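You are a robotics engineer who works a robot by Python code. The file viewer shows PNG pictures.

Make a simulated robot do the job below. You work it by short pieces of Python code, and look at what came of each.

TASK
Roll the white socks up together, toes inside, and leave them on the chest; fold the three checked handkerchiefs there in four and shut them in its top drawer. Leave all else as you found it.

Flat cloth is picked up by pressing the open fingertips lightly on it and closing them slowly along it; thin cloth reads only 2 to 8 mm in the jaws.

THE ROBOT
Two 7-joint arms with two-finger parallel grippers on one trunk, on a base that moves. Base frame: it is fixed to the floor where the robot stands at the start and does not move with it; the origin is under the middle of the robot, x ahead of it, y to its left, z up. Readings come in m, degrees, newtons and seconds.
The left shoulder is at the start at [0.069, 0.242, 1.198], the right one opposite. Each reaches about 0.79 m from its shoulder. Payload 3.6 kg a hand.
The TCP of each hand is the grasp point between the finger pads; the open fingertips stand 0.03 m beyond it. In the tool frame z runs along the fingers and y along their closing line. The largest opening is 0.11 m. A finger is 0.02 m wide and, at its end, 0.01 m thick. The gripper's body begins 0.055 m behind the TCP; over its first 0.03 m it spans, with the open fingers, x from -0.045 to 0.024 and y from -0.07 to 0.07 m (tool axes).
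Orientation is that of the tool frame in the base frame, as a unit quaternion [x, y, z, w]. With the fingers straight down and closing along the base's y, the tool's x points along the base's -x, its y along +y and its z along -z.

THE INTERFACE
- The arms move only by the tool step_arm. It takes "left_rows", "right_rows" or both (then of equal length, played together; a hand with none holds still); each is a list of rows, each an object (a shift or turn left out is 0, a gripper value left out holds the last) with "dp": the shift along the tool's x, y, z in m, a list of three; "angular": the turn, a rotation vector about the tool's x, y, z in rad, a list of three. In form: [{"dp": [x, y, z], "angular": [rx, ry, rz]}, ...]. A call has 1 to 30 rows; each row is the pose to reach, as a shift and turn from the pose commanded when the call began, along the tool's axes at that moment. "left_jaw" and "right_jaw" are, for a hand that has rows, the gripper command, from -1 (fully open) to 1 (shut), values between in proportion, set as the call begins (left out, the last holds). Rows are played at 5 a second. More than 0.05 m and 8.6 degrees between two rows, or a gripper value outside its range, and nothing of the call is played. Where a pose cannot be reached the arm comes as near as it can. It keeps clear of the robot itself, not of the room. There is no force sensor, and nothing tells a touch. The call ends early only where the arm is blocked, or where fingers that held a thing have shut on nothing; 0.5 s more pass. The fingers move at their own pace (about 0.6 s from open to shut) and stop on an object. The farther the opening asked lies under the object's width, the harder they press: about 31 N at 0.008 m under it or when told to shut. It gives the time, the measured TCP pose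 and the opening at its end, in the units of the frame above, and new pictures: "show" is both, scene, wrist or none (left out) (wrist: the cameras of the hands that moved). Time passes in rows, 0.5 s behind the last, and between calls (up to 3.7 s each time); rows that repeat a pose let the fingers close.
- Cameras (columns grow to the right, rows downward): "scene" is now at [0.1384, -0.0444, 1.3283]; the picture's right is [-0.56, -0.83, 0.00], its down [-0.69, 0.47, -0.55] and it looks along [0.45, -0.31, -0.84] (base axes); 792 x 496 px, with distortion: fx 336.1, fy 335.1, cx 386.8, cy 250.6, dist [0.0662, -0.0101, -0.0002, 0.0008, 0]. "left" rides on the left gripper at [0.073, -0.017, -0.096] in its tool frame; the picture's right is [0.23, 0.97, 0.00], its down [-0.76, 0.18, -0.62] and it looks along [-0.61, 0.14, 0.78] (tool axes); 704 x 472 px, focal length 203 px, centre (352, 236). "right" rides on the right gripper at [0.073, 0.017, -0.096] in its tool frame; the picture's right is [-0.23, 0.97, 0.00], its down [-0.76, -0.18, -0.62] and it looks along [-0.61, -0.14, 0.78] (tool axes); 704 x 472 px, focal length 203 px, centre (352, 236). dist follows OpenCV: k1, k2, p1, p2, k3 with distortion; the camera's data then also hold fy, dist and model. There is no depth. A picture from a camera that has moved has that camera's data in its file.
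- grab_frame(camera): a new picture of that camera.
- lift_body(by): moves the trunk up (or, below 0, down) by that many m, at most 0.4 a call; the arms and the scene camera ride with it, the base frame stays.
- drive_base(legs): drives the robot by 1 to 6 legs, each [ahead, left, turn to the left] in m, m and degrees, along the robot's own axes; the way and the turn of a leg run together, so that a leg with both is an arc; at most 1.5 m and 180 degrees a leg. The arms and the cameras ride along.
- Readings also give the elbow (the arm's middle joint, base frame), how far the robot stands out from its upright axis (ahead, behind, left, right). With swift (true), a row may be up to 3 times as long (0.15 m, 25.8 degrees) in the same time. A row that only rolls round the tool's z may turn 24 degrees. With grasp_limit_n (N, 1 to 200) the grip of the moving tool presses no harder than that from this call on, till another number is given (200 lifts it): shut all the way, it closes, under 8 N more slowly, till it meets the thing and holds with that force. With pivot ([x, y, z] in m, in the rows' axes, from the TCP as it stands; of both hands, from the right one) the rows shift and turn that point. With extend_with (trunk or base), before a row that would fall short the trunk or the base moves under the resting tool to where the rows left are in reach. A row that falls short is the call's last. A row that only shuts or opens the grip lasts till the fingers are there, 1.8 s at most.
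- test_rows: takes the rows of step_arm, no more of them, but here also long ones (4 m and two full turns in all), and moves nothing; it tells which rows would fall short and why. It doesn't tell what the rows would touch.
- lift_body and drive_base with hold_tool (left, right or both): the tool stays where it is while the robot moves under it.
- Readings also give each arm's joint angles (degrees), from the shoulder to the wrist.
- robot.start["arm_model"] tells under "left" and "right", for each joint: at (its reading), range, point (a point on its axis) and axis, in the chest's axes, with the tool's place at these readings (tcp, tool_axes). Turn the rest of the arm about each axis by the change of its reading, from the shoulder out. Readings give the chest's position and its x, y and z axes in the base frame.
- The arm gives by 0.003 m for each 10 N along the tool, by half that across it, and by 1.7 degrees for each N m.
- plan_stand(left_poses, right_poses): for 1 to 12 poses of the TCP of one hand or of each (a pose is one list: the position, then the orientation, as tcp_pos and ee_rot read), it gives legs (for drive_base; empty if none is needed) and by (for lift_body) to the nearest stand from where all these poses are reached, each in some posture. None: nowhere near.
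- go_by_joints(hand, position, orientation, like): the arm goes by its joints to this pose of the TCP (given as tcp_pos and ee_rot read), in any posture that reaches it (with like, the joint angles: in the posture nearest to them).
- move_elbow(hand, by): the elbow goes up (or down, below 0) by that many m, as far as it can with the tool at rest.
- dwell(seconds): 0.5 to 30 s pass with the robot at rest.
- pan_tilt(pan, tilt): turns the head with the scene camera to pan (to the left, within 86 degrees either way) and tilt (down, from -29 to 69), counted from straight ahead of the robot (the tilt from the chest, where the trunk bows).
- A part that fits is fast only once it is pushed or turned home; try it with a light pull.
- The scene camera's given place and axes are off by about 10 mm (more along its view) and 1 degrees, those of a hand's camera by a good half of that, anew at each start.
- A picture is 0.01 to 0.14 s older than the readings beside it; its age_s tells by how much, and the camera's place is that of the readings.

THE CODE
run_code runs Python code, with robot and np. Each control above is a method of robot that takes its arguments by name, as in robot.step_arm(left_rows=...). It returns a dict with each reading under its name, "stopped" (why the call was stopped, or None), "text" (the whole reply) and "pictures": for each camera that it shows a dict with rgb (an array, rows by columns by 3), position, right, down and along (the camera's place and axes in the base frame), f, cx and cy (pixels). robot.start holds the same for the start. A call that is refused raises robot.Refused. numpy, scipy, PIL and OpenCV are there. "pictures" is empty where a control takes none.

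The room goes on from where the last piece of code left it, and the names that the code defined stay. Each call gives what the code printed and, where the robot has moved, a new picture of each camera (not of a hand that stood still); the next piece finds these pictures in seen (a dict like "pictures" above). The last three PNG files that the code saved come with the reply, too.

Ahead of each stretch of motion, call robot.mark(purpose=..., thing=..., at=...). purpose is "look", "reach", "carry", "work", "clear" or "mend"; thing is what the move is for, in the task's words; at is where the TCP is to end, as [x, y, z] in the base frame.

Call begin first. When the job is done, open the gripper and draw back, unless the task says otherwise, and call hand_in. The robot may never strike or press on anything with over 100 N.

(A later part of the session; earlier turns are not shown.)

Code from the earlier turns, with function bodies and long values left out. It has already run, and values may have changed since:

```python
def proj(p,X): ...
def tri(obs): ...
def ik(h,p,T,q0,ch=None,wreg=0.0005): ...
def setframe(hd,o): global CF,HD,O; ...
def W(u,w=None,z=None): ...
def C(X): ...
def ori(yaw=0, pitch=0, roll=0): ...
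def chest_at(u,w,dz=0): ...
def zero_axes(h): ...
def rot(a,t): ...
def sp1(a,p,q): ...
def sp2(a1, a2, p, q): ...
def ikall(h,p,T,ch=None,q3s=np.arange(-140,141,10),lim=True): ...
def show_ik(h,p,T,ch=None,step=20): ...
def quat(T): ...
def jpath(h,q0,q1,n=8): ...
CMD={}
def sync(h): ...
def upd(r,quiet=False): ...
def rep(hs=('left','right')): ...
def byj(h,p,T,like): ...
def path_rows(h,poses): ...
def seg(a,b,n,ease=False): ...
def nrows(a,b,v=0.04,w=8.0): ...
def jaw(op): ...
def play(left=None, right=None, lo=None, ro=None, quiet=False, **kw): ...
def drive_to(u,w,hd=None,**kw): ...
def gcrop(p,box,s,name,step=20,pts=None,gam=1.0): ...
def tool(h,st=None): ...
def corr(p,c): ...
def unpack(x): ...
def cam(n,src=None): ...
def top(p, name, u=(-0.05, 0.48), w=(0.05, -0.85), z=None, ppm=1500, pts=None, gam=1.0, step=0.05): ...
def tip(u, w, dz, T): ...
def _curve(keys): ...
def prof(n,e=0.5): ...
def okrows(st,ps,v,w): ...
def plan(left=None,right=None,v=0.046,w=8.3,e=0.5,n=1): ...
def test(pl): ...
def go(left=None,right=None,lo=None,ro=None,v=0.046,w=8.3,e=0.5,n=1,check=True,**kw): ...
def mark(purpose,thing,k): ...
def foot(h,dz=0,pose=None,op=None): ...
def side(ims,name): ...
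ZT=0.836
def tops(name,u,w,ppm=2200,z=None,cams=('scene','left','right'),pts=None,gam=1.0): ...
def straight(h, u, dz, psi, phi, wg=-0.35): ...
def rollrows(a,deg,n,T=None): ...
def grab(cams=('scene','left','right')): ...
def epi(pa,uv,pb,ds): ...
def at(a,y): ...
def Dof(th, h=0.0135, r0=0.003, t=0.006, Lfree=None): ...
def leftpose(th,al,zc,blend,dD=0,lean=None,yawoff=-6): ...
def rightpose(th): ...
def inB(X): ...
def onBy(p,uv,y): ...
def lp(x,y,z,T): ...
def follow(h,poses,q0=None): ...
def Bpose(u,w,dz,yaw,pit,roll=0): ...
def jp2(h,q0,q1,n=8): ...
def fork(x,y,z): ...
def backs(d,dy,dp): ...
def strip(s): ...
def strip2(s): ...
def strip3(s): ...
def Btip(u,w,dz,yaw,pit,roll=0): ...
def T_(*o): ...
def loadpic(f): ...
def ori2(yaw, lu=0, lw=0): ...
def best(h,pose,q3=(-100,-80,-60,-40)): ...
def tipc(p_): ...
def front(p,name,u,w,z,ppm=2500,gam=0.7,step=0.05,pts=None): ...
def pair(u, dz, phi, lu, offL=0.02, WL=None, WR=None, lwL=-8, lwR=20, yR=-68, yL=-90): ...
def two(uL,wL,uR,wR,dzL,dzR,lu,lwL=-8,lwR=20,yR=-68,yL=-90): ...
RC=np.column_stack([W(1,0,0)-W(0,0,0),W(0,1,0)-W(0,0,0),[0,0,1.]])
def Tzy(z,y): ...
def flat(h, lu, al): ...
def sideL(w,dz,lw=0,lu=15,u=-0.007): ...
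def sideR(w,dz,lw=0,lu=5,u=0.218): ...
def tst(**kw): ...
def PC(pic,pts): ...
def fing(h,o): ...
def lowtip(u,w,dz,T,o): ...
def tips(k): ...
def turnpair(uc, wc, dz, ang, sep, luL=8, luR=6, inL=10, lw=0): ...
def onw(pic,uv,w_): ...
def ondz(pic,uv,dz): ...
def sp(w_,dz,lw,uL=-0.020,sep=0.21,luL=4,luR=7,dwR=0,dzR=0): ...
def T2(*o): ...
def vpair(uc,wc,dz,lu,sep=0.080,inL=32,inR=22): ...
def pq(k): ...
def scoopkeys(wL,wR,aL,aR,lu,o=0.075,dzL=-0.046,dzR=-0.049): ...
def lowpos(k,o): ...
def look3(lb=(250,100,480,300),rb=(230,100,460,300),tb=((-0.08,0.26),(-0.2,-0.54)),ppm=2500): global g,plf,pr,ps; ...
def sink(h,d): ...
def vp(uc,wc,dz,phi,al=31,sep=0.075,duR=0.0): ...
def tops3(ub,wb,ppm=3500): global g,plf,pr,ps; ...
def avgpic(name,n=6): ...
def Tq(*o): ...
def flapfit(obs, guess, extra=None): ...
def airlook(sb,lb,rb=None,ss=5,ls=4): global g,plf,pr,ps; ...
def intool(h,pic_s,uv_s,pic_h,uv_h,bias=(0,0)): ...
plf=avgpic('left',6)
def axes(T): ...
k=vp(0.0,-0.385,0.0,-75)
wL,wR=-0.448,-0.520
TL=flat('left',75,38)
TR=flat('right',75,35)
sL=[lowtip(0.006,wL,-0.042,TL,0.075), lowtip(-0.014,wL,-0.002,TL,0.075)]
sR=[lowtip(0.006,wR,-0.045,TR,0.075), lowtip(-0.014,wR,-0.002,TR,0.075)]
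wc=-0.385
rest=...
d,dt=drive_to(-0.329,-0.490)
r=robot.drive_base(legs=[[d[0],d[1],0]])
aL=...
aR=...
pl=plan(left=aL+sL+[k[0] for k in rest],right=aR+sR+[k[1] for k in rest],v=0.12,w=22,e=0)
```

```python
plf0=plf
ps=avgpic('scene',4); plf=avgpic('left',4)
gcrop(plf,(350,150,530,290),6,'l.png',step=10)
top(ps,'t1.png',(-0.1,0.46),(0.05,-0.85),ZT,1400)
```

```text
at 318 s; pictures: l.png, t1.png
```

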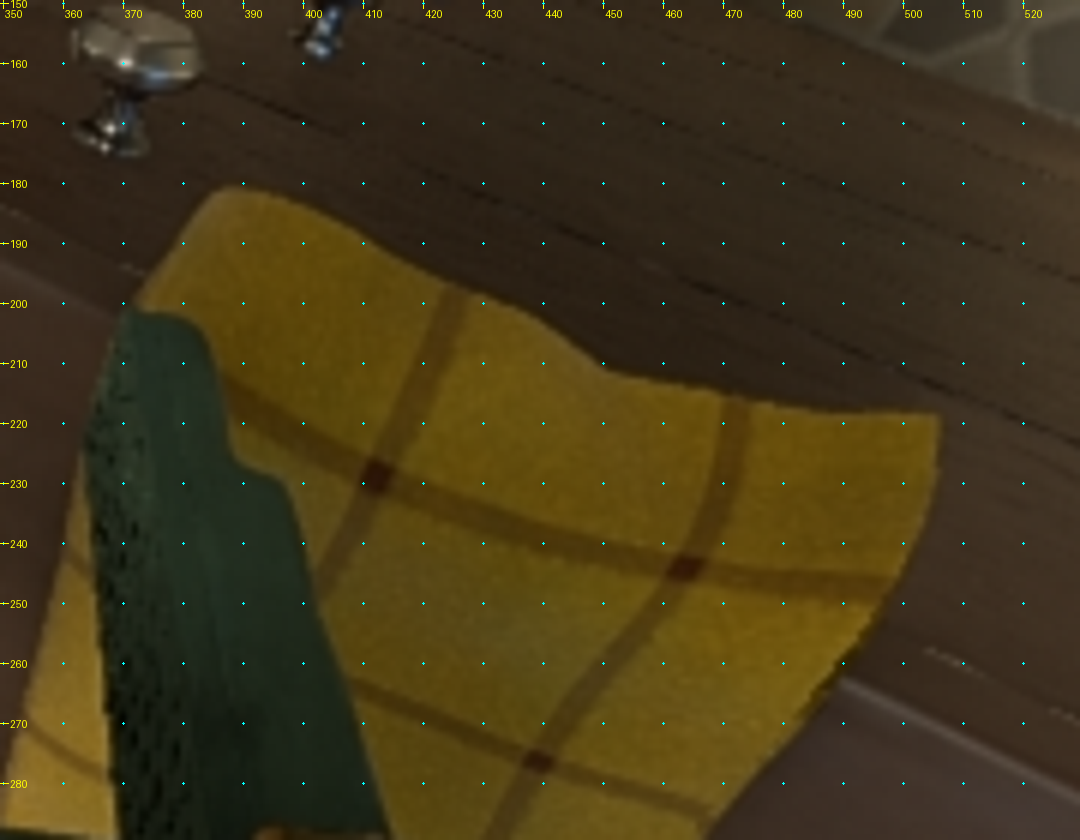

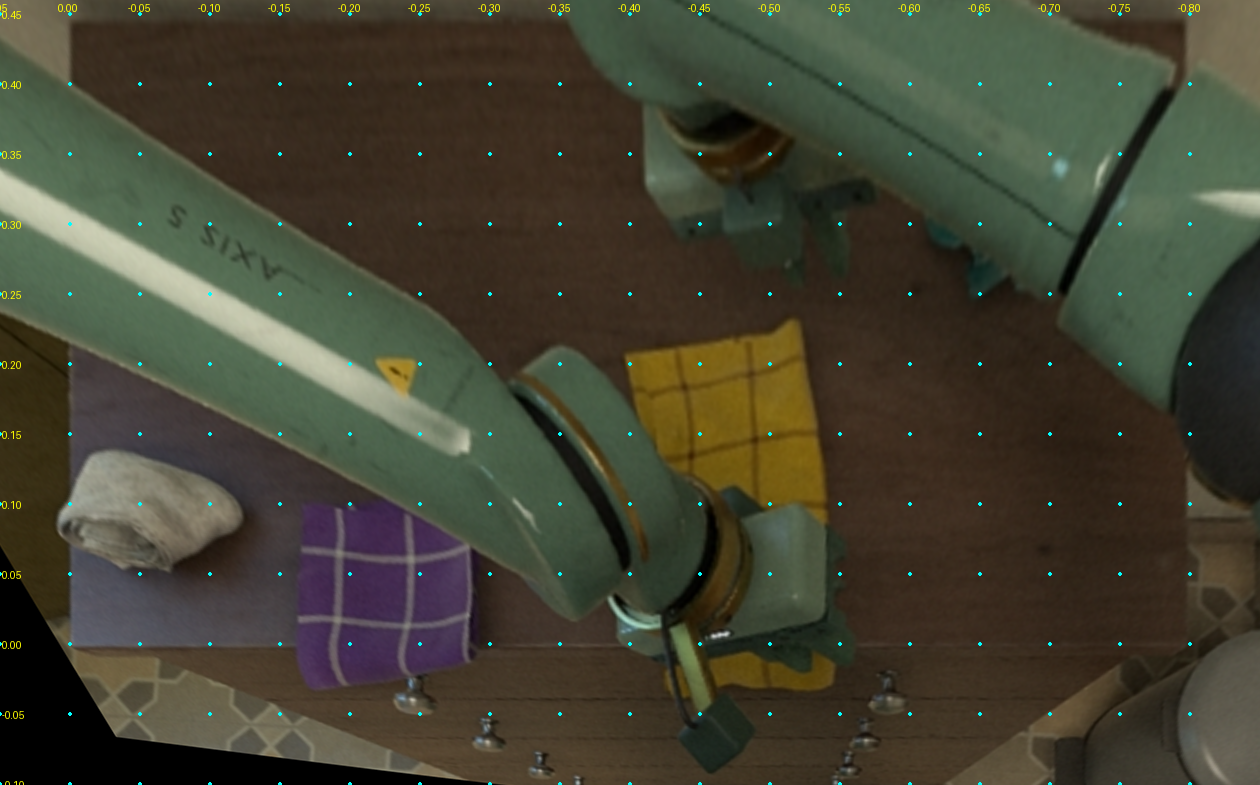

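```python
for n,a,b in [('topcorner',(372.5,165),(506.5,218.5)),('s1edge',(350,165),(472.5,215.5)),('mid',(336.5,163),(450,211)),('s2edge',(315.5,151.5),(426,197.5)),('fold',(292,140.5),(386,181)),('x1',(339,187),(464,244.5)),('x2',(302.5,177),(412,229))]:
    print(n,Tq((plf0,a),(plf,b)))
mark('reach','yellow handkerchief: near corners',aL[-1])
go(left=aL,right=aR,lo=0.075,ro=0.075)
ps=avgpic('scene',3); plf=avgpic('left',3); pr=avgpic('right',3)
gcrop(plf,(200,80,520,320),3.5,'l.png'); gcrop(pr,(200,80,520,320),3.5,'r.png')
```

```text
topcorner (array([-0.027, -0.429, -0.023]), array([0., 0.]))
s1edge (array([-0.018, -0.454, -0.02 ]), array([0.1, 0.1]))
mid (array([-0.012, -0.473, -0.022]), array([0.1, 0.1]))
s2edge (array([-0.017, -0.499, -0.015]), array([0., 0.]))
fold (array([-0.013, -0.545, -0.026]), array([0.6, 0.7]))
x1 (array([ 0.001, -0.449,  0.003]), array([0., 0.]))
x2 (array([ 0.007, -0.496,  0.009]), array([0.1, 0.1]))
left err [ 0.0002 -0.0005  0.    ] deg 0.1
right err [-0.0006 -0.0007  0.0003] deg 0.2
left C [-0.0669 -0.4056  0.834 ] z [ 0.76 -0.59 -0.26] y [ 0.2  -0.16  0.97] open 0.0749 q [  44   40 -126  112  -48  -80   49]
right C [-0.0684 -0.5688  0.8313] z [ 0.79  0.55 -0.26] y [-0.21 -0.15 -0.97] open 0.0753 q [  4  43 -77 111 -71 -48  28]
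t 323.8 chest [0.1, -0.4489, 1.26]
at 324 s; pictures: scene, right, left, l.png, r.png
```

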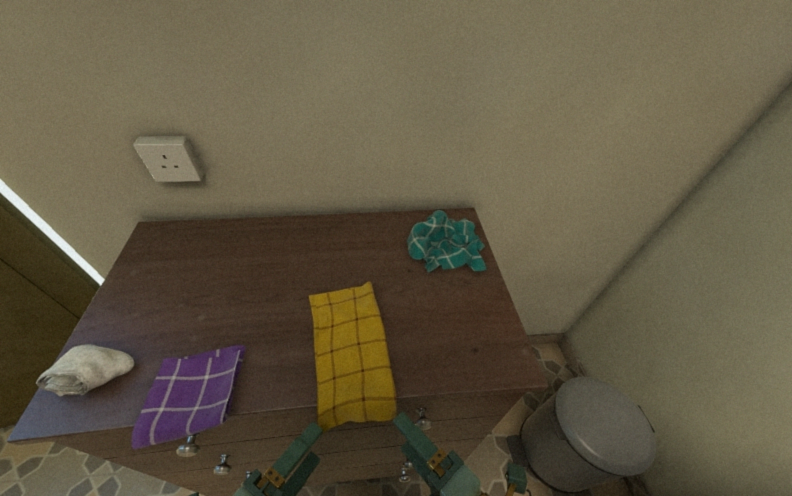

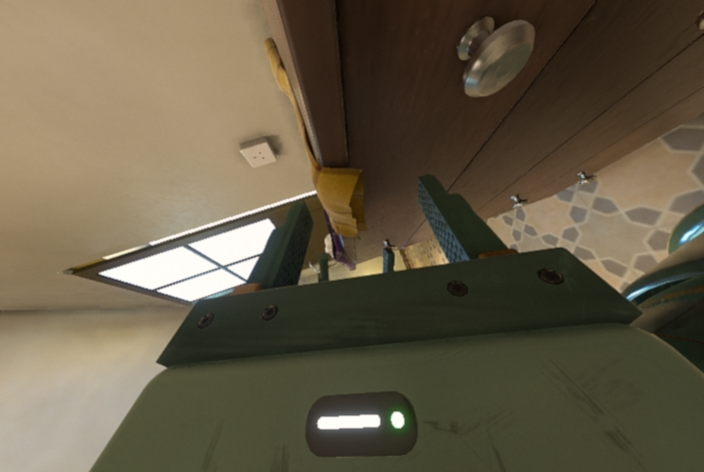

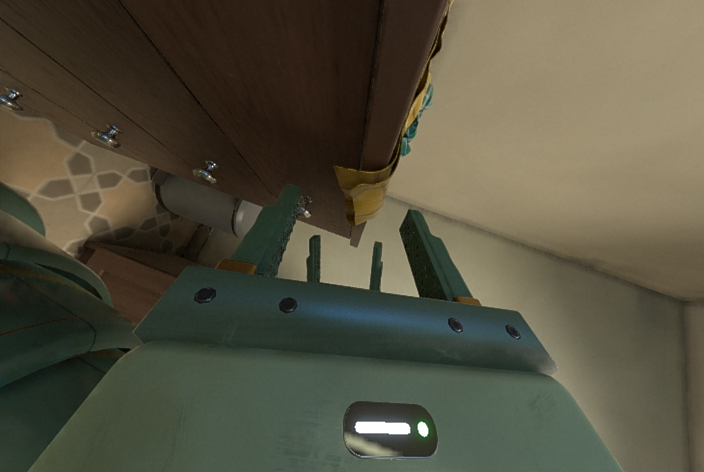

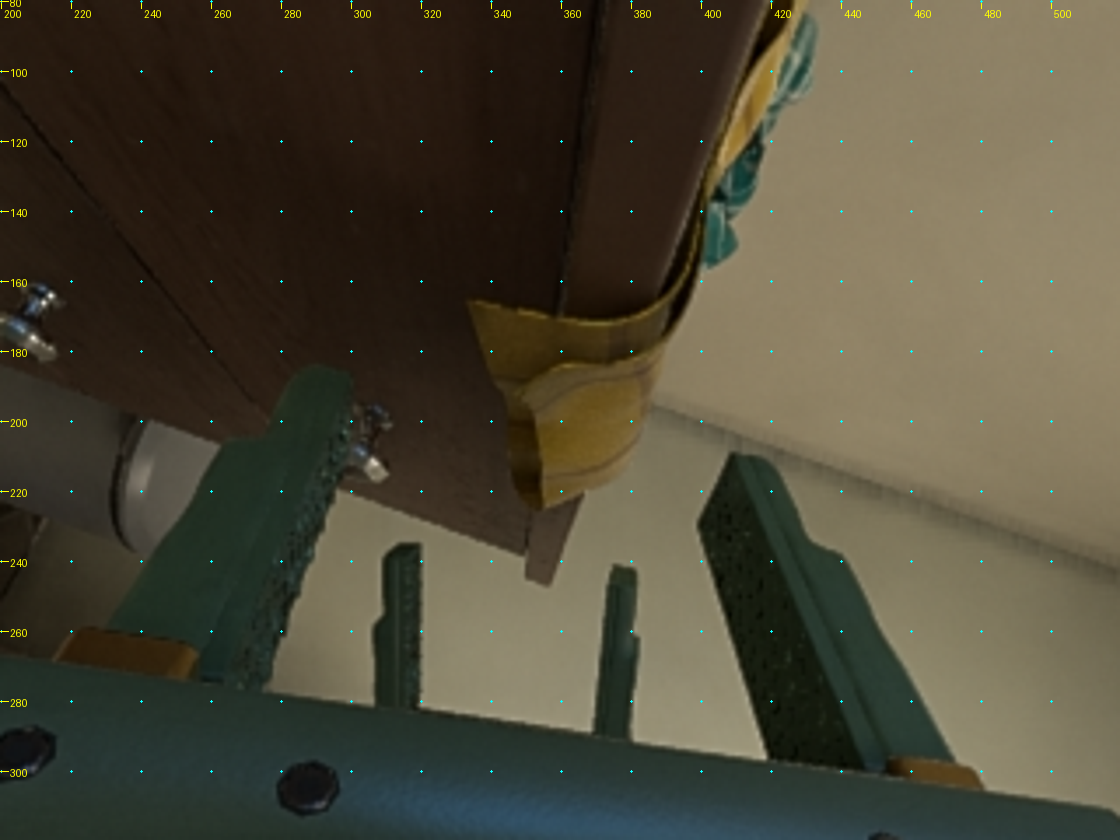

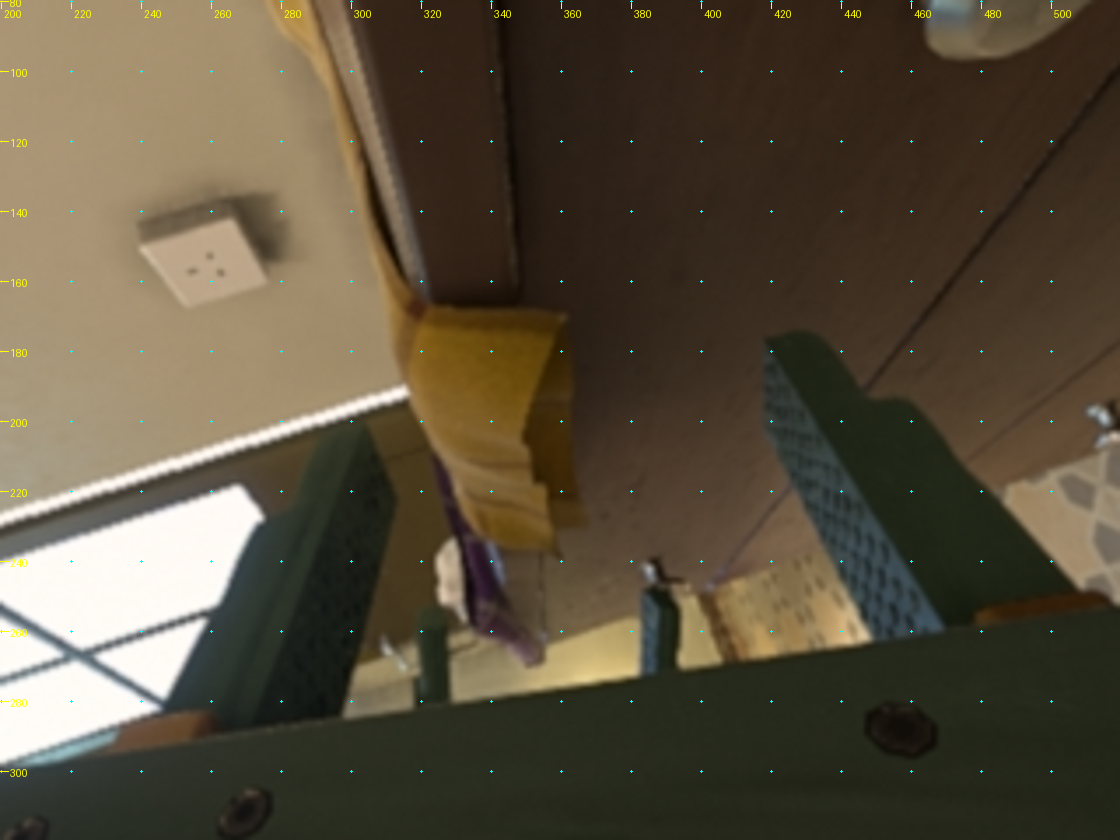

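```python
for n,a,b in [('botcorner',(333.5,165.5),(367,230)),('topcorner',(349,192),(360,238.5)),('foldcorner',(354,225),(361,170))]:
    print(n,Tq((plf,a),(pr,b)))
# slab edge lines projected
def pj(pic,u,w,dz): return np.round(proj(pic,W(u,w,ZT+dz)),1)
ptsL=[pj(plf,0,w,dz) for w in (-0.36,-0.39,-0.42) for dz in (0,-0.02)]
ptsR=[pj(pr,0,w,dz) for w in (-0.60,-0.575,-0.55) for dz in (0,-0.02)]
print(ptsL,ptsR)
for w_ in (-0.435,-0.445,-0.455): print('L hem', w_, onw(plf,(343,190),w_), onw(plf,(345,205),w_-0.04))
for w_ in (-0.53,-0.52,-0.51): print('R hem', w_, onw(pr,(363,183),w_))
gcrop(plf,(300,120,420,240),8,'l.png',pts=ptsL,gam=0.7,step=10); gcrop(pr,(290,130,410,250),8,'r.png',pts=ptsR,gam=0.7,step=10)
```

```text
botcorner (array([-0.02 , -0.412, -0.031]), array([3.2, 1.6]))
topcorner (array([-0.031, -0.422, -0.017]), array([2.3, 1.3]))
foldcorner (array([-0.015, -0.547, -0.019]), array([2. , 3.5]))
[array([[409.8,  83.4]]), array([[368.8,  71.5]]), array([[395.3, 132.3]]), array([[364.1, 122.6]]), array([[386.3, 162.6]]), array([[361.1, 154.4]])] [array([[310.5,  96.1]]), array([[346.7,  85.1]]), array([[319.8, 133.7]]), array([[349.4, 124.4]]), array([[326.3, 159.6]]), array([[351.2, 151.5]])]
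L hem -0.435 [-0.0252 -0.435  -0.0255] [-0.0205 -0.475  -0.0262]
L hem -0.445 [-0.0204 -0.445  -0.0276] [-0.0165 -0.485  -0.0279]
L hem -0.455 [-0.0156 -0.455  -0.0297] [-0.0124 -0.495  -0.0296]
R hem -0.53 [-0.0171 -0.53   -0.0233]
R hem -0.52 [-0.0112 -0.52   -0.0256]
R hem -0.51 [-0.0053 -0.51   -0.0279]
Traceback (most recent call last):
  File "code216", line 10, in <module>
    gcrop(plf,(300,120,420,240),8,'l.png',pts=ptsL,gam=0.7,step=10); gcrop(pr,(290,130,410,250),8,'r.png',pts=ptsR,gam=0.7,step=10)
    ~~~~~^^^^^^^^^^^^^^^^^^^^^^^^^^^^^^^^^^^^^^^^^^^^^^^^^^^^^^^^^^
  File "code15", line 15, in gcrop
    for u,v in pts:
        ^^^
ValueError: not enough values to unpack (expected 2, got 1)
at 324 s; pictures: none, as the robot has not moved
```

```python
path=[(0.006,None),(0.006,-0.033),(-0.003,-0.029),(-0.011,-0.023),(-0.014,-0.013),(-0.014,-0.002)]
sL=[lowtip(u,wL,-0.046 if z is None else z,TL,0.075) for u,z in path]
sR=[lowtip(u,wR,-0.046 if z is None else z,TR,0.075) for u,z in path]
mark('reach','yellow handkerchief: near corners',sL[-1])
go(left=sL,right=sR,v=0.014)
ps=avgpic('scene',3); plf=avgpic('left',3); pr=avgpic('right',3)
gcrop(plf,(240,120,440,300),5,'l.png',gam=0.7); gcrop(pr,(280,120,480,300),5,'r.png',gam=0.7); gcrop(ps,(280,360,440,470),6,'s.png',gam=0.8)
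```

```text
left err [ 0.0004 -0.0003 -0.0001] deg 0.4
right err [ 0.0001 -0.0005  0.0002] deg 0.2
left C [-0.0288 -0.4365  0.8779] z [ 0.76 -0.59 -0.26] y [ 0.21 -0.16  0.96] open 0.0749 q [  50   38 -123  119  -38  -78   40]
right C [-0.0297 -0.5316  0.8782] z [ 0.79  0.55 -0.26] y [-0.21 -0.15 -0.97] open 0.0753 q [  8  39 -75 118 -52 -47   8]
t 326.7 chest [0.1003, -0.4491, 1.2598]
at 327 s; pictures: scene, right, left, l.png, r.png, s.png
```

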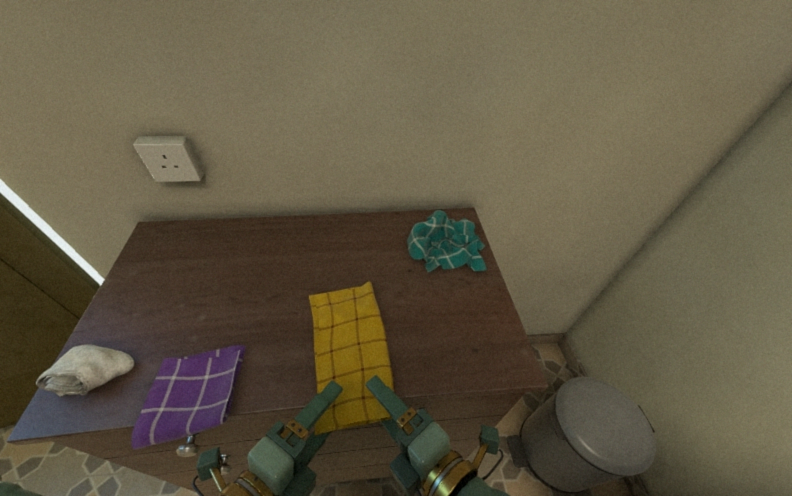

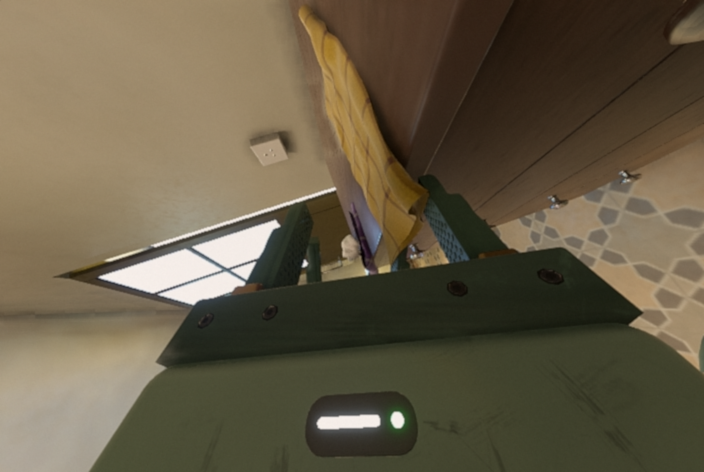

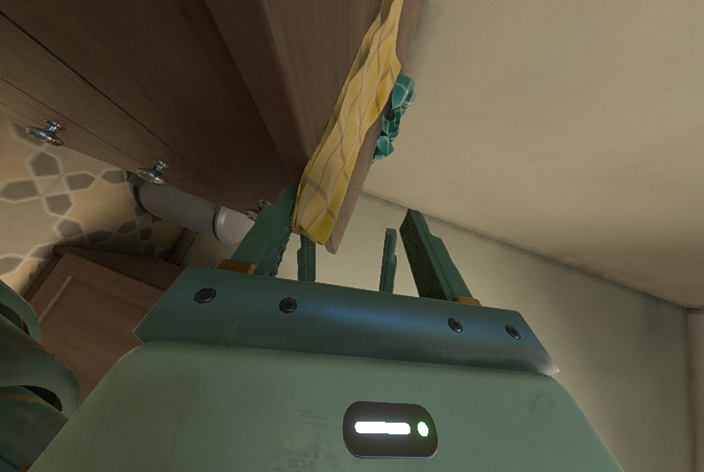

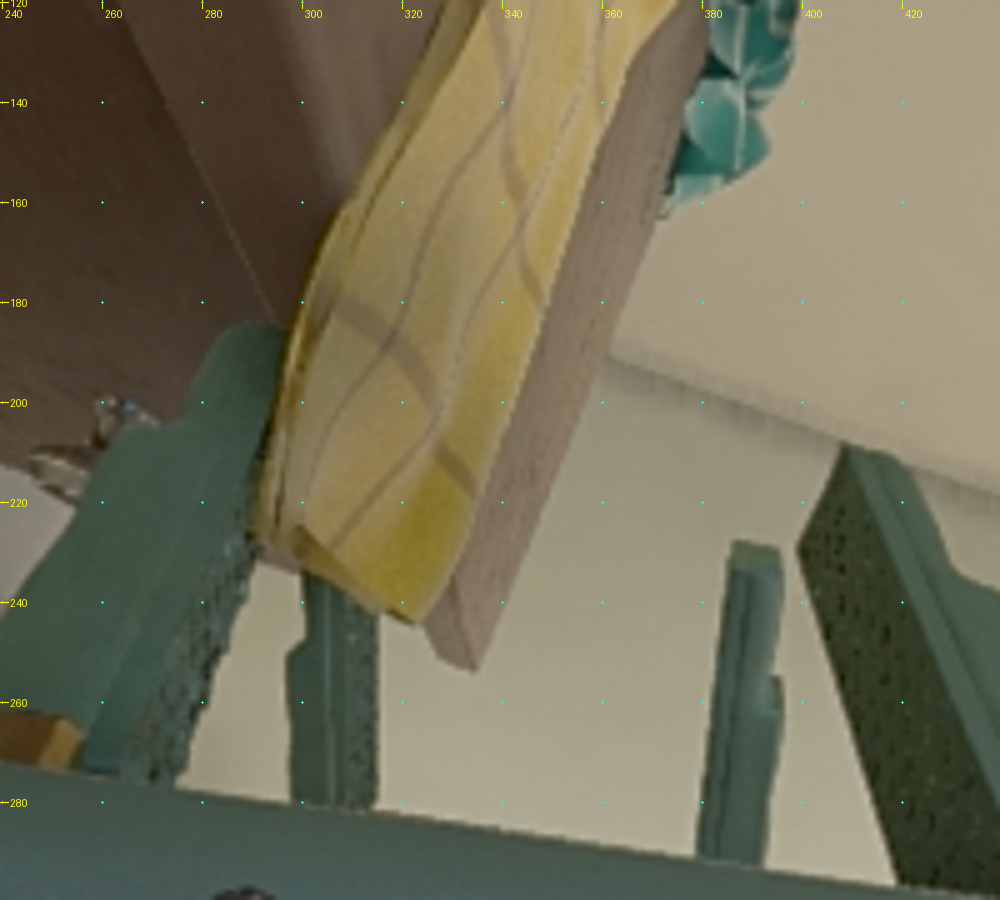

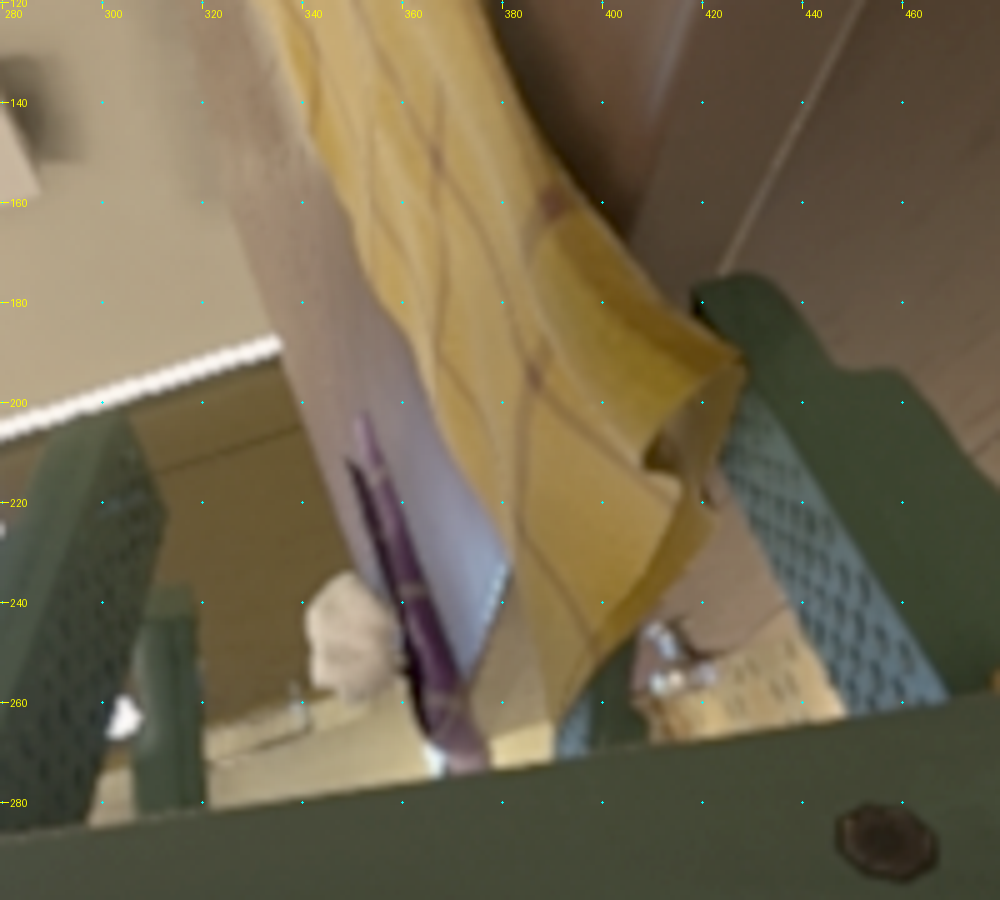

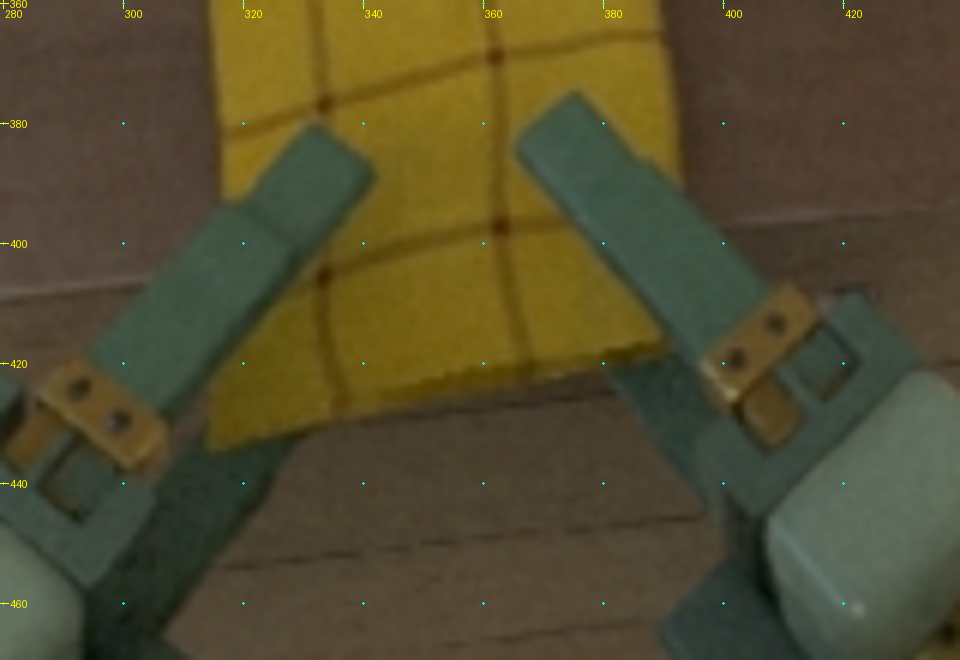

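```python
kL=sink('left',0.024); kR=sink('right',0.024)
print(tips(CMD['left']),tips(kL),tips(CMD['right']),tips(kR))
assert abs(tips(kL)[2]-(tips(CMD['left'])[2]-0.023))<0.003 and abs(tips(kR)[2]-(tips(CMD['right'])[2]-0.023))<0.003
pl=plan(left=[kL],right=[kR],v=0.007,e=0)
print({k:len(v) for k,v in pl.items()})
mark('reach','yellow handkerchief: near corners',kL)
play(pl['left']+[pl['left'][-1]]*2,pl['right']+[pl['right'][-1]]*2,lo=0,ro=0,grasp_limit_n=25)
ps=avgpic('scene',3); plf=avgpic('left',3); pr=avgpic('right',3)
gcrop(plf,(260,120,460,300),5,'l.png',gam=0.7); gcrop(pr,(260,120,460,300),5,'r.png',gam=0.7); gcrop(ps,(280,360,440,470),6,'s.png',gam=0.8)
```

```text
[-0.0064 -0.454   0.0342] [-0.0112 -0.4502  0.011 ] [-0.006  -0.5144  0.0342] [-0.0111 -0.518   0.011 ]
{'left': 4, 'right': 4}
left err [ 0.0003 -0.001  -0.0004] deg 0.2
right err [-0.0003  0.     -0.    ] deg 0.2
left C [-0.0338 -0.4333  0.8544] z [ 0.76 -0.59 -0.26] y [ 0.2  -0.16  0.97] open 0.0189 q [  47   37 -123  114  -42  -78   44]
right C [-0.0351 -0.5346  0.8548] z [ 0.79  0.55 -0.26] y [-0.21 -0.15 -0.97] open 0.0111 q [  7  38 -75 114 -59 -46  14]
t 328.4 chest [0.1002, -0.4491, 1.2598]
at 329 s; pictures: scene, right, left, l.png, r.png, s.png
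```

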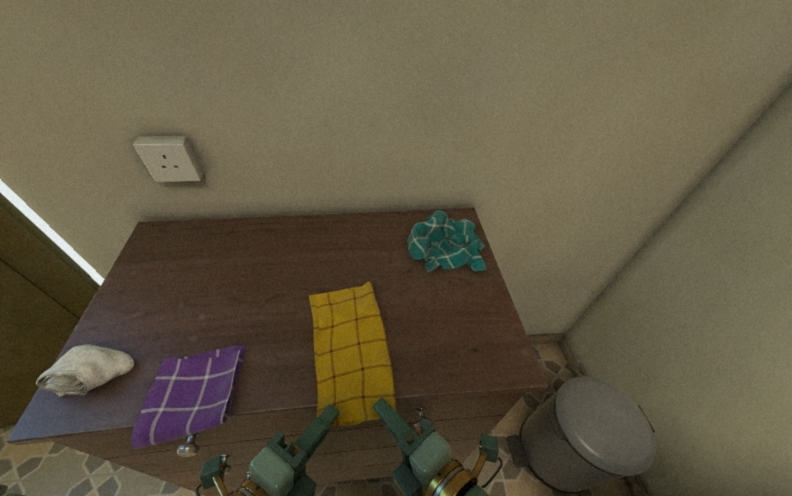

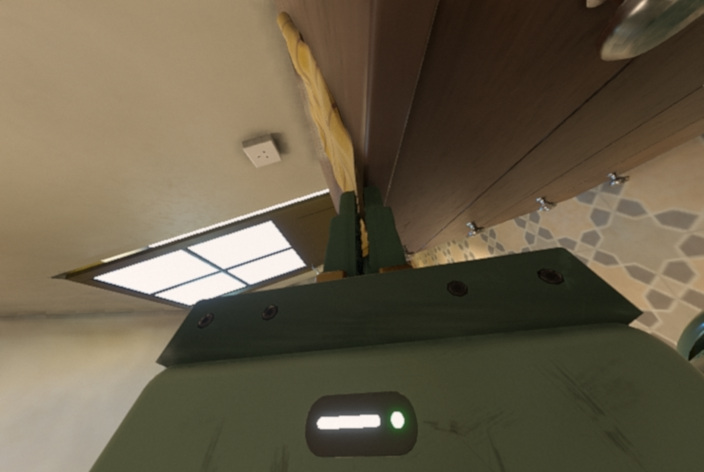

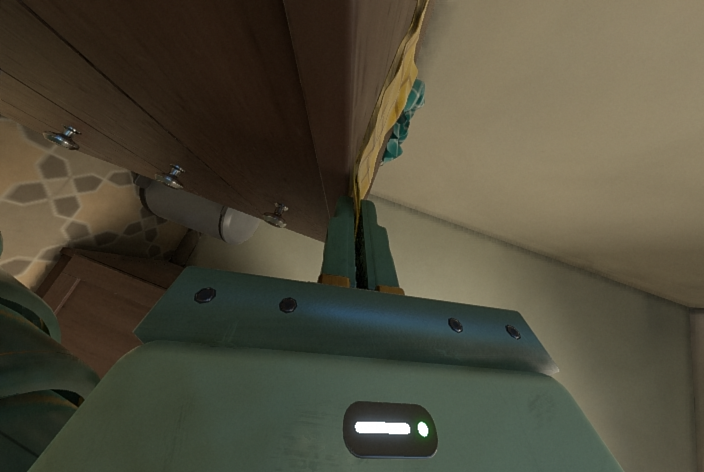

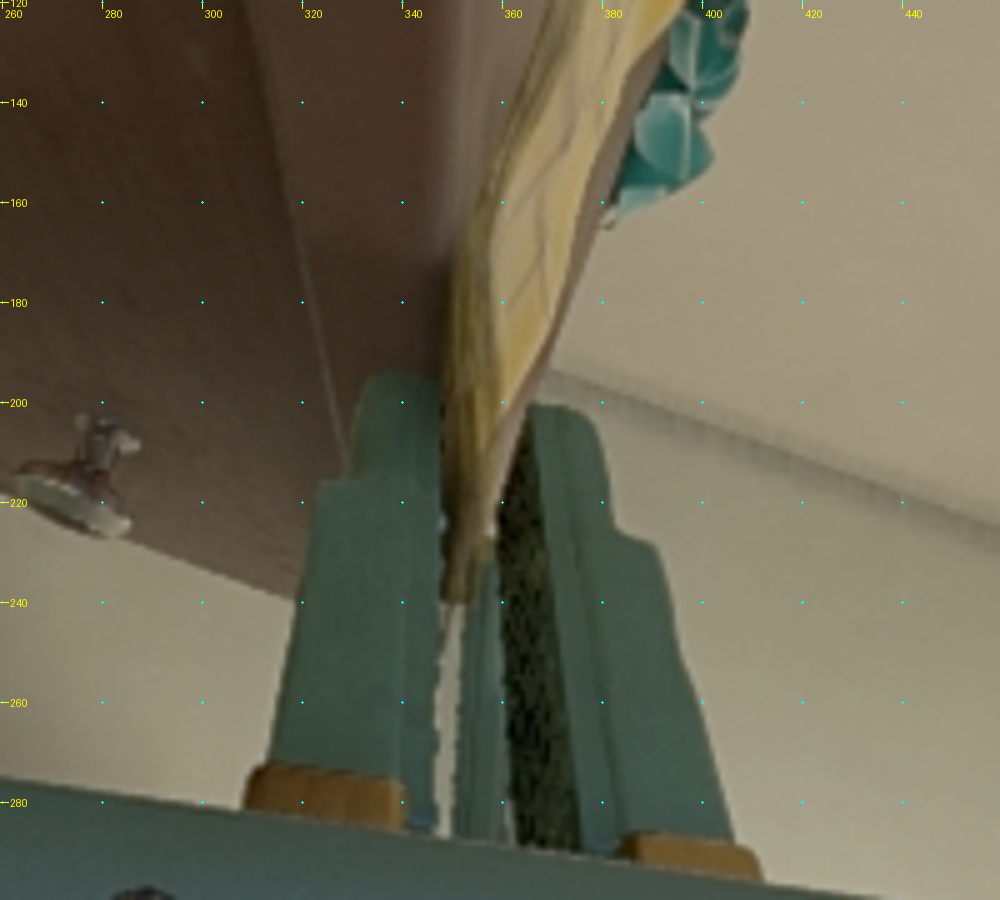

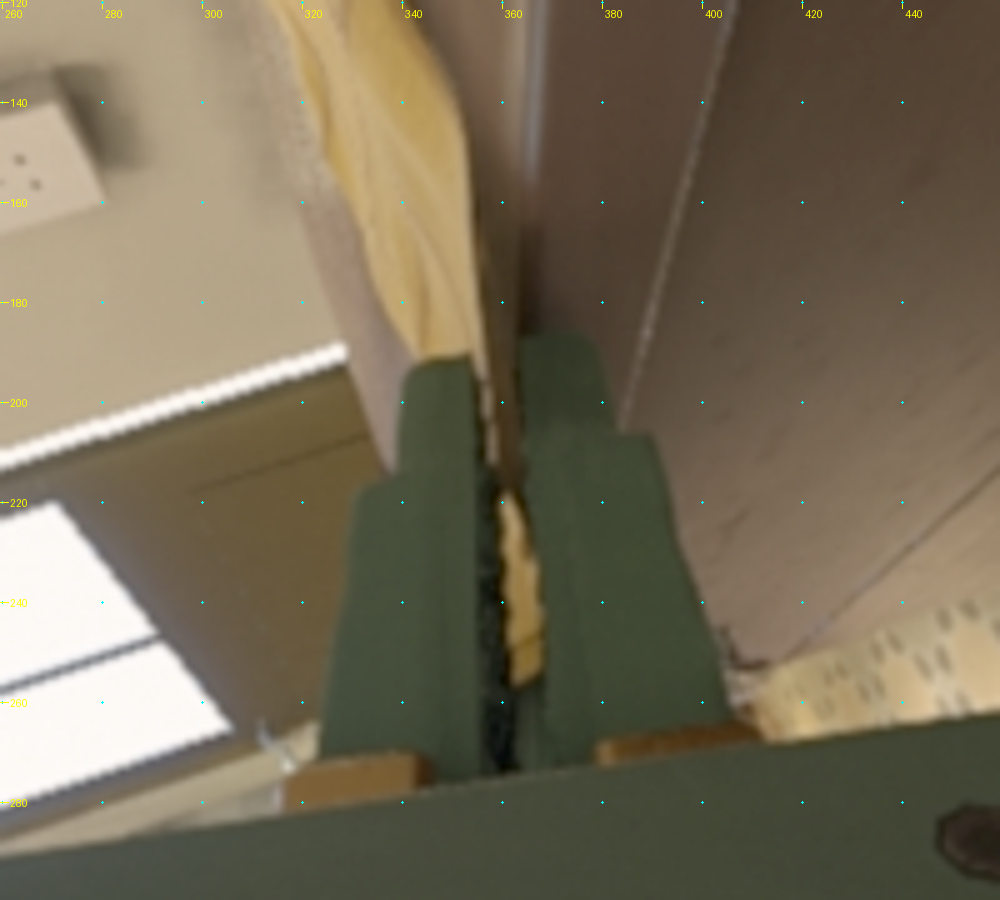

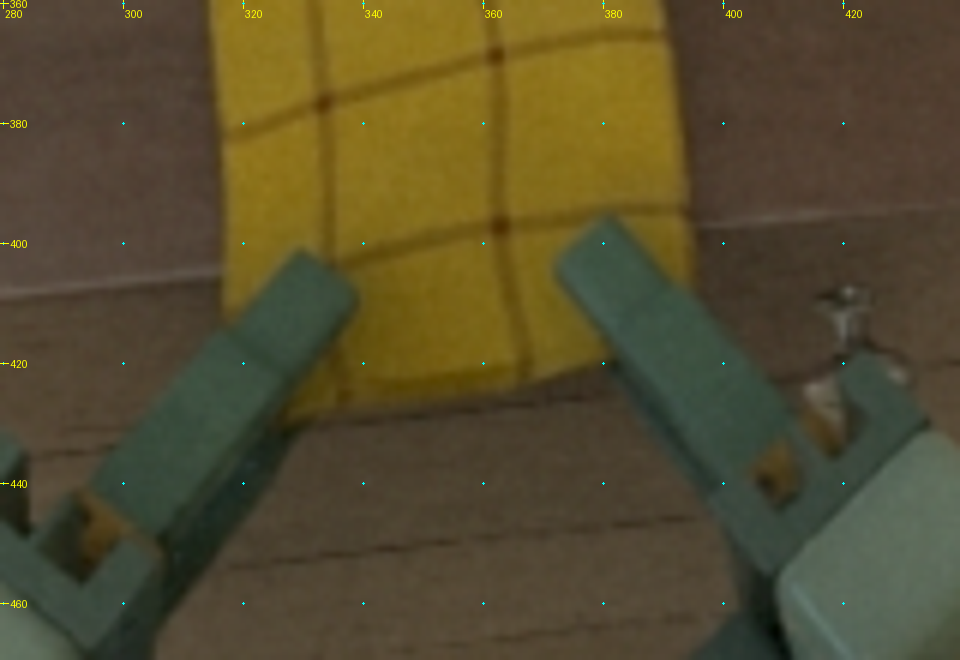

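```python
g=robot.grab_frame(camera='scene')
print({k:v for k,v in g.items() if 'open' in k or 'jaw' in k or 'grip' in k})
def vq(uc,wc,dz,phi,alL=38,alR=30,sep=0.068,off=0.006):
    ph=np.radians(phi); d=np.array([np.sin(ph),0,-np.cos(ph)]); n=np.array([np.cos(ph),0,np.sin(ph)]); ew=np.array([0,1.,0])
    out=[]
    for s,al in ((1,alL),(-1,alR)):
        a=np.radians(al); z=d*np.cos(a)-s*ew*np.sin(a); y=s*n; x=np.cross(y,z)
        T=RC@np.column_stack([x,y,z]); c=np.array([uc,wc,dz])+s*ew*sep/2+s*d*off/2
        out.append(tip(c[0],c[1],c[2],T))
    return tuple(out)
a=vq(-0.072,-0.385,0.10,-30,31,31,0.075,0); b=vp(-0.072,-0.385,0.10,-30)
print(np.abs(a[0][1]-b[0][1]).max(),np.abs(a[1][1]-b[1][1]).max(),np.abs(a[0][0]-b[0][0]).max())
wc=-0.385
up=[vq(-0.005,-0.483,0.06,60,37,34,0.068,0.002), vq(0.05,-0.476,0.155,30,38,32,0.068,0.004), vq(0.135,-0.468,0.23,5), vq(0.165,-0.44,0.266,0), vq(0.155,wc,0.266,-3)]
dn=[vq(0.125,wc,0.232,-8), vq(0.06,wc,0.185,-18), vq(-0.072,wc,0.10,-30), vq(-0.03,wc,0.09,-30), vq(0.022,wc,0.067,-32), vq(0.075,wc,0.032,-36), vq(0.102,wc,0.036,-36)]
pl=plan(left=[k[0] for k in up],right=[k[1] for k in up],v=0.03); print({k:len(v) for k,v in pl.items()}); print(test(pl))
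pl=plan(left=[k[0] for k in up+dn],right=[k[1] for k in up+dn],v=0.05,w=15,e=0); print({k:len(v) for k,v in pl.items()}); print(test(pl))
```

```text
{}
0.0 0.0 0.0
{'left': 21, 'right': 21}
every row is in reach
{'left': 25, 'right': 25}
every row is in reach
at 329 s; pictures: scene
```

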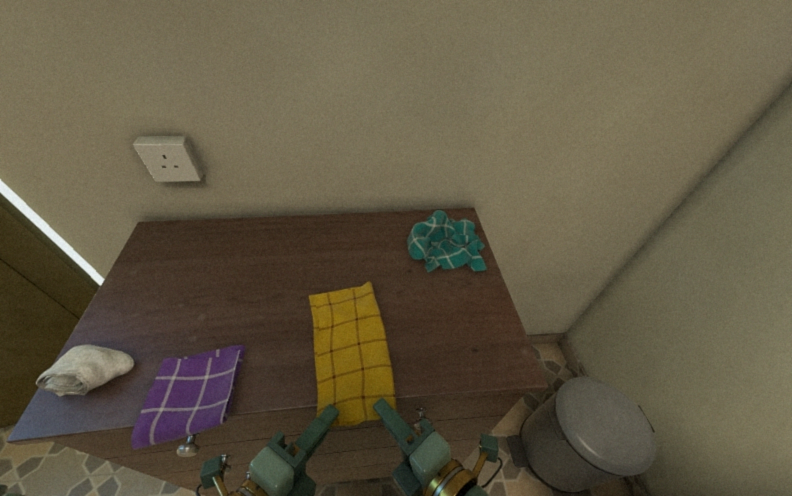

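```python
plf=avgpic('left',3); pr=avgpic('right',3)
gcrop(plf,(300,160,420,290),7,'l.png',gam=0.7); gcrop(pr,(300,160,420,290),7,'r.png',gam=0.7)
print(g.keys()); print(g['text'][:600])
```

```text
dict_keys(['stopped', 'text', 'taken', 'pictures'])
taken
at 329 s; pictures: l.png, r.png
```

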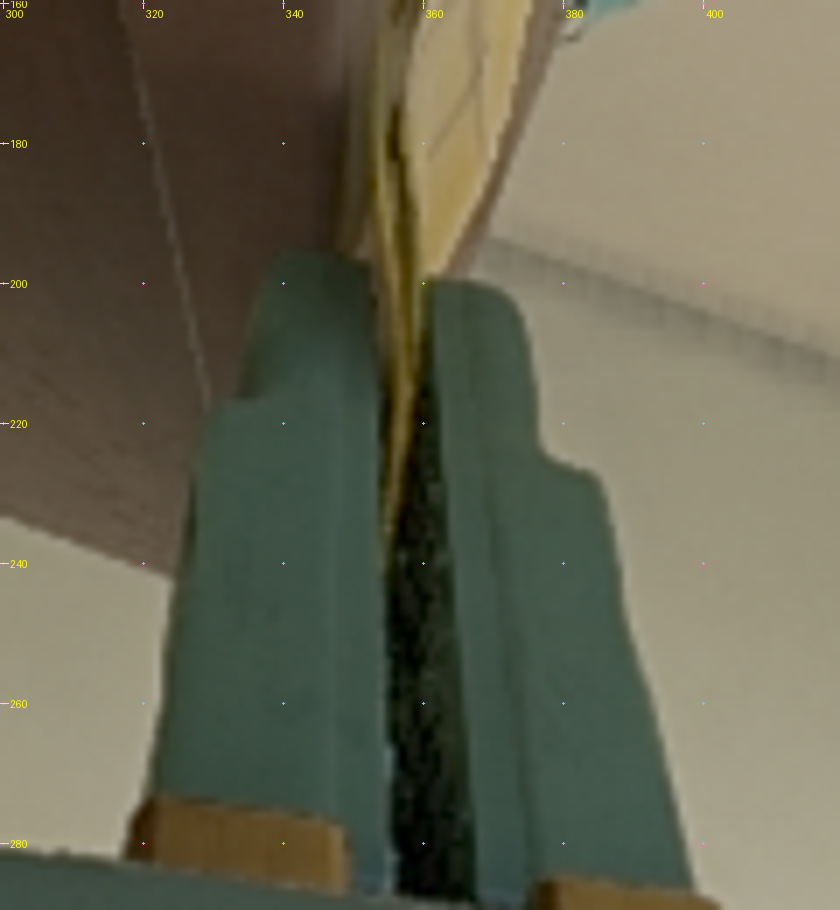

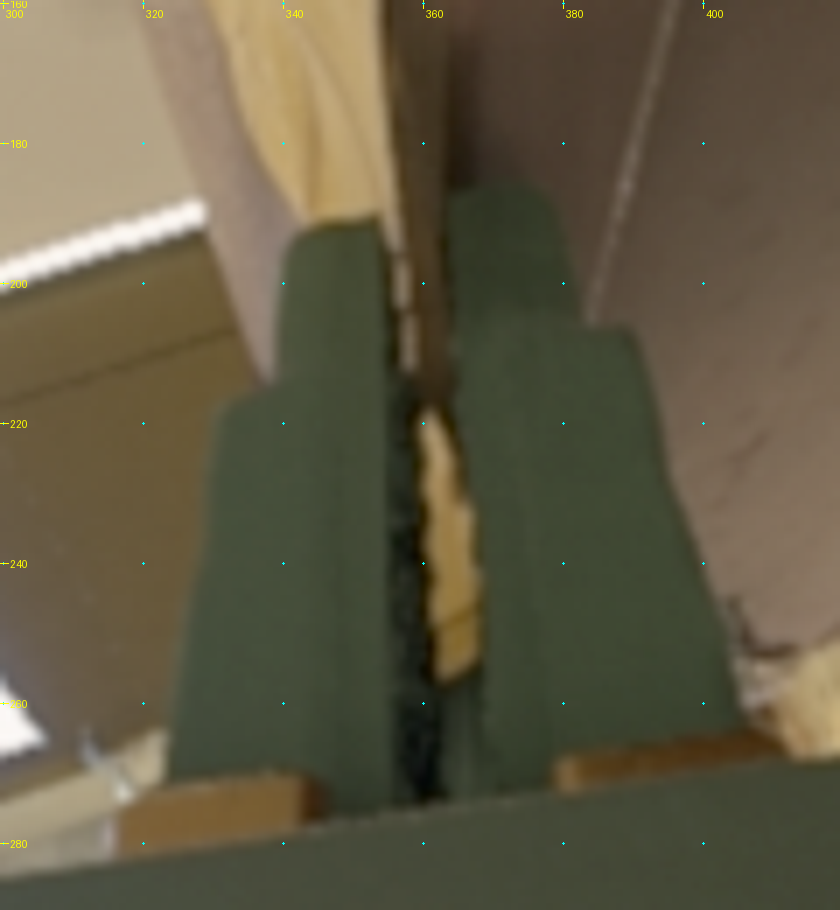

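```python
mark('work','yellow handkerchief: second fold',up[-1][0])
go(left=[k[0] for k in up],right=[k[1] for k in up],v=0.03)
```

```text
left err [-0.0002 -0.0004 -0.    ] deg 0.2
right err [ 0.     -0.0007 -0.0004] deg 0.5
left C [ 0.1559 -0.3329  1.1226] z [-0.04 -0.62 -0.79] y [ 1.    0.   -0.05] open 0.0022 q [ 111   49 -109   97  151  -69  -36]
right C [ 0.1565 -0.4347  1.1305] z [-0.04  0.5  -0.86] y [-1.    0.01  0.05] open 0.0022 q [  79   10  -60   84  117 -106   13]
t 333.5 chest [0.1005, -0.4488, 1.2604]
at 334 s; pictures: scene, right, left
```

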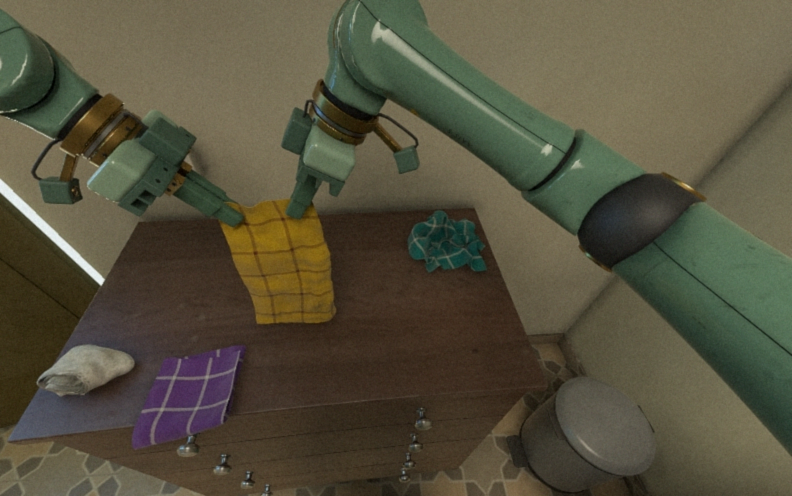

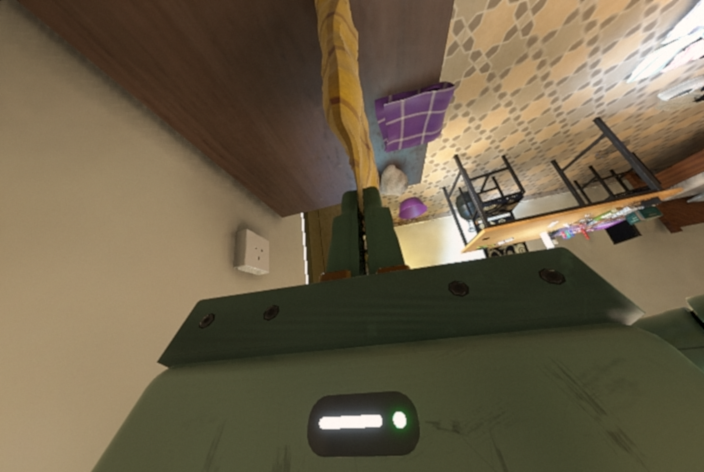

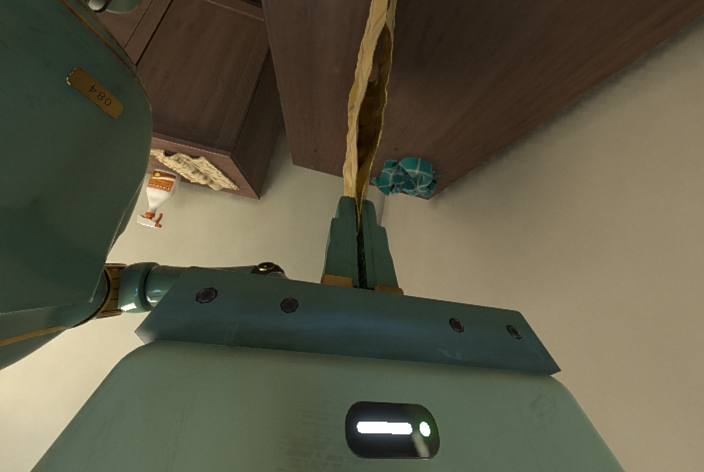

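```python
ps=avgpic('scene',3); plf=avgpic('left',3); pr=avgpic('right',3)
front(ps,'t1.png',0.155,(-0.27,-0.50),(ZT-0.02,ZT+0.31),ppm=2500)
gcrop(plf,(300,0,440,230),4,'l.png',gam=0.7); gcrop(pr,(280,0,420,230),4,'r.png',gam=0.7)
```

```text
at 335 s; pictures: t1.png, l.png, r.png
```

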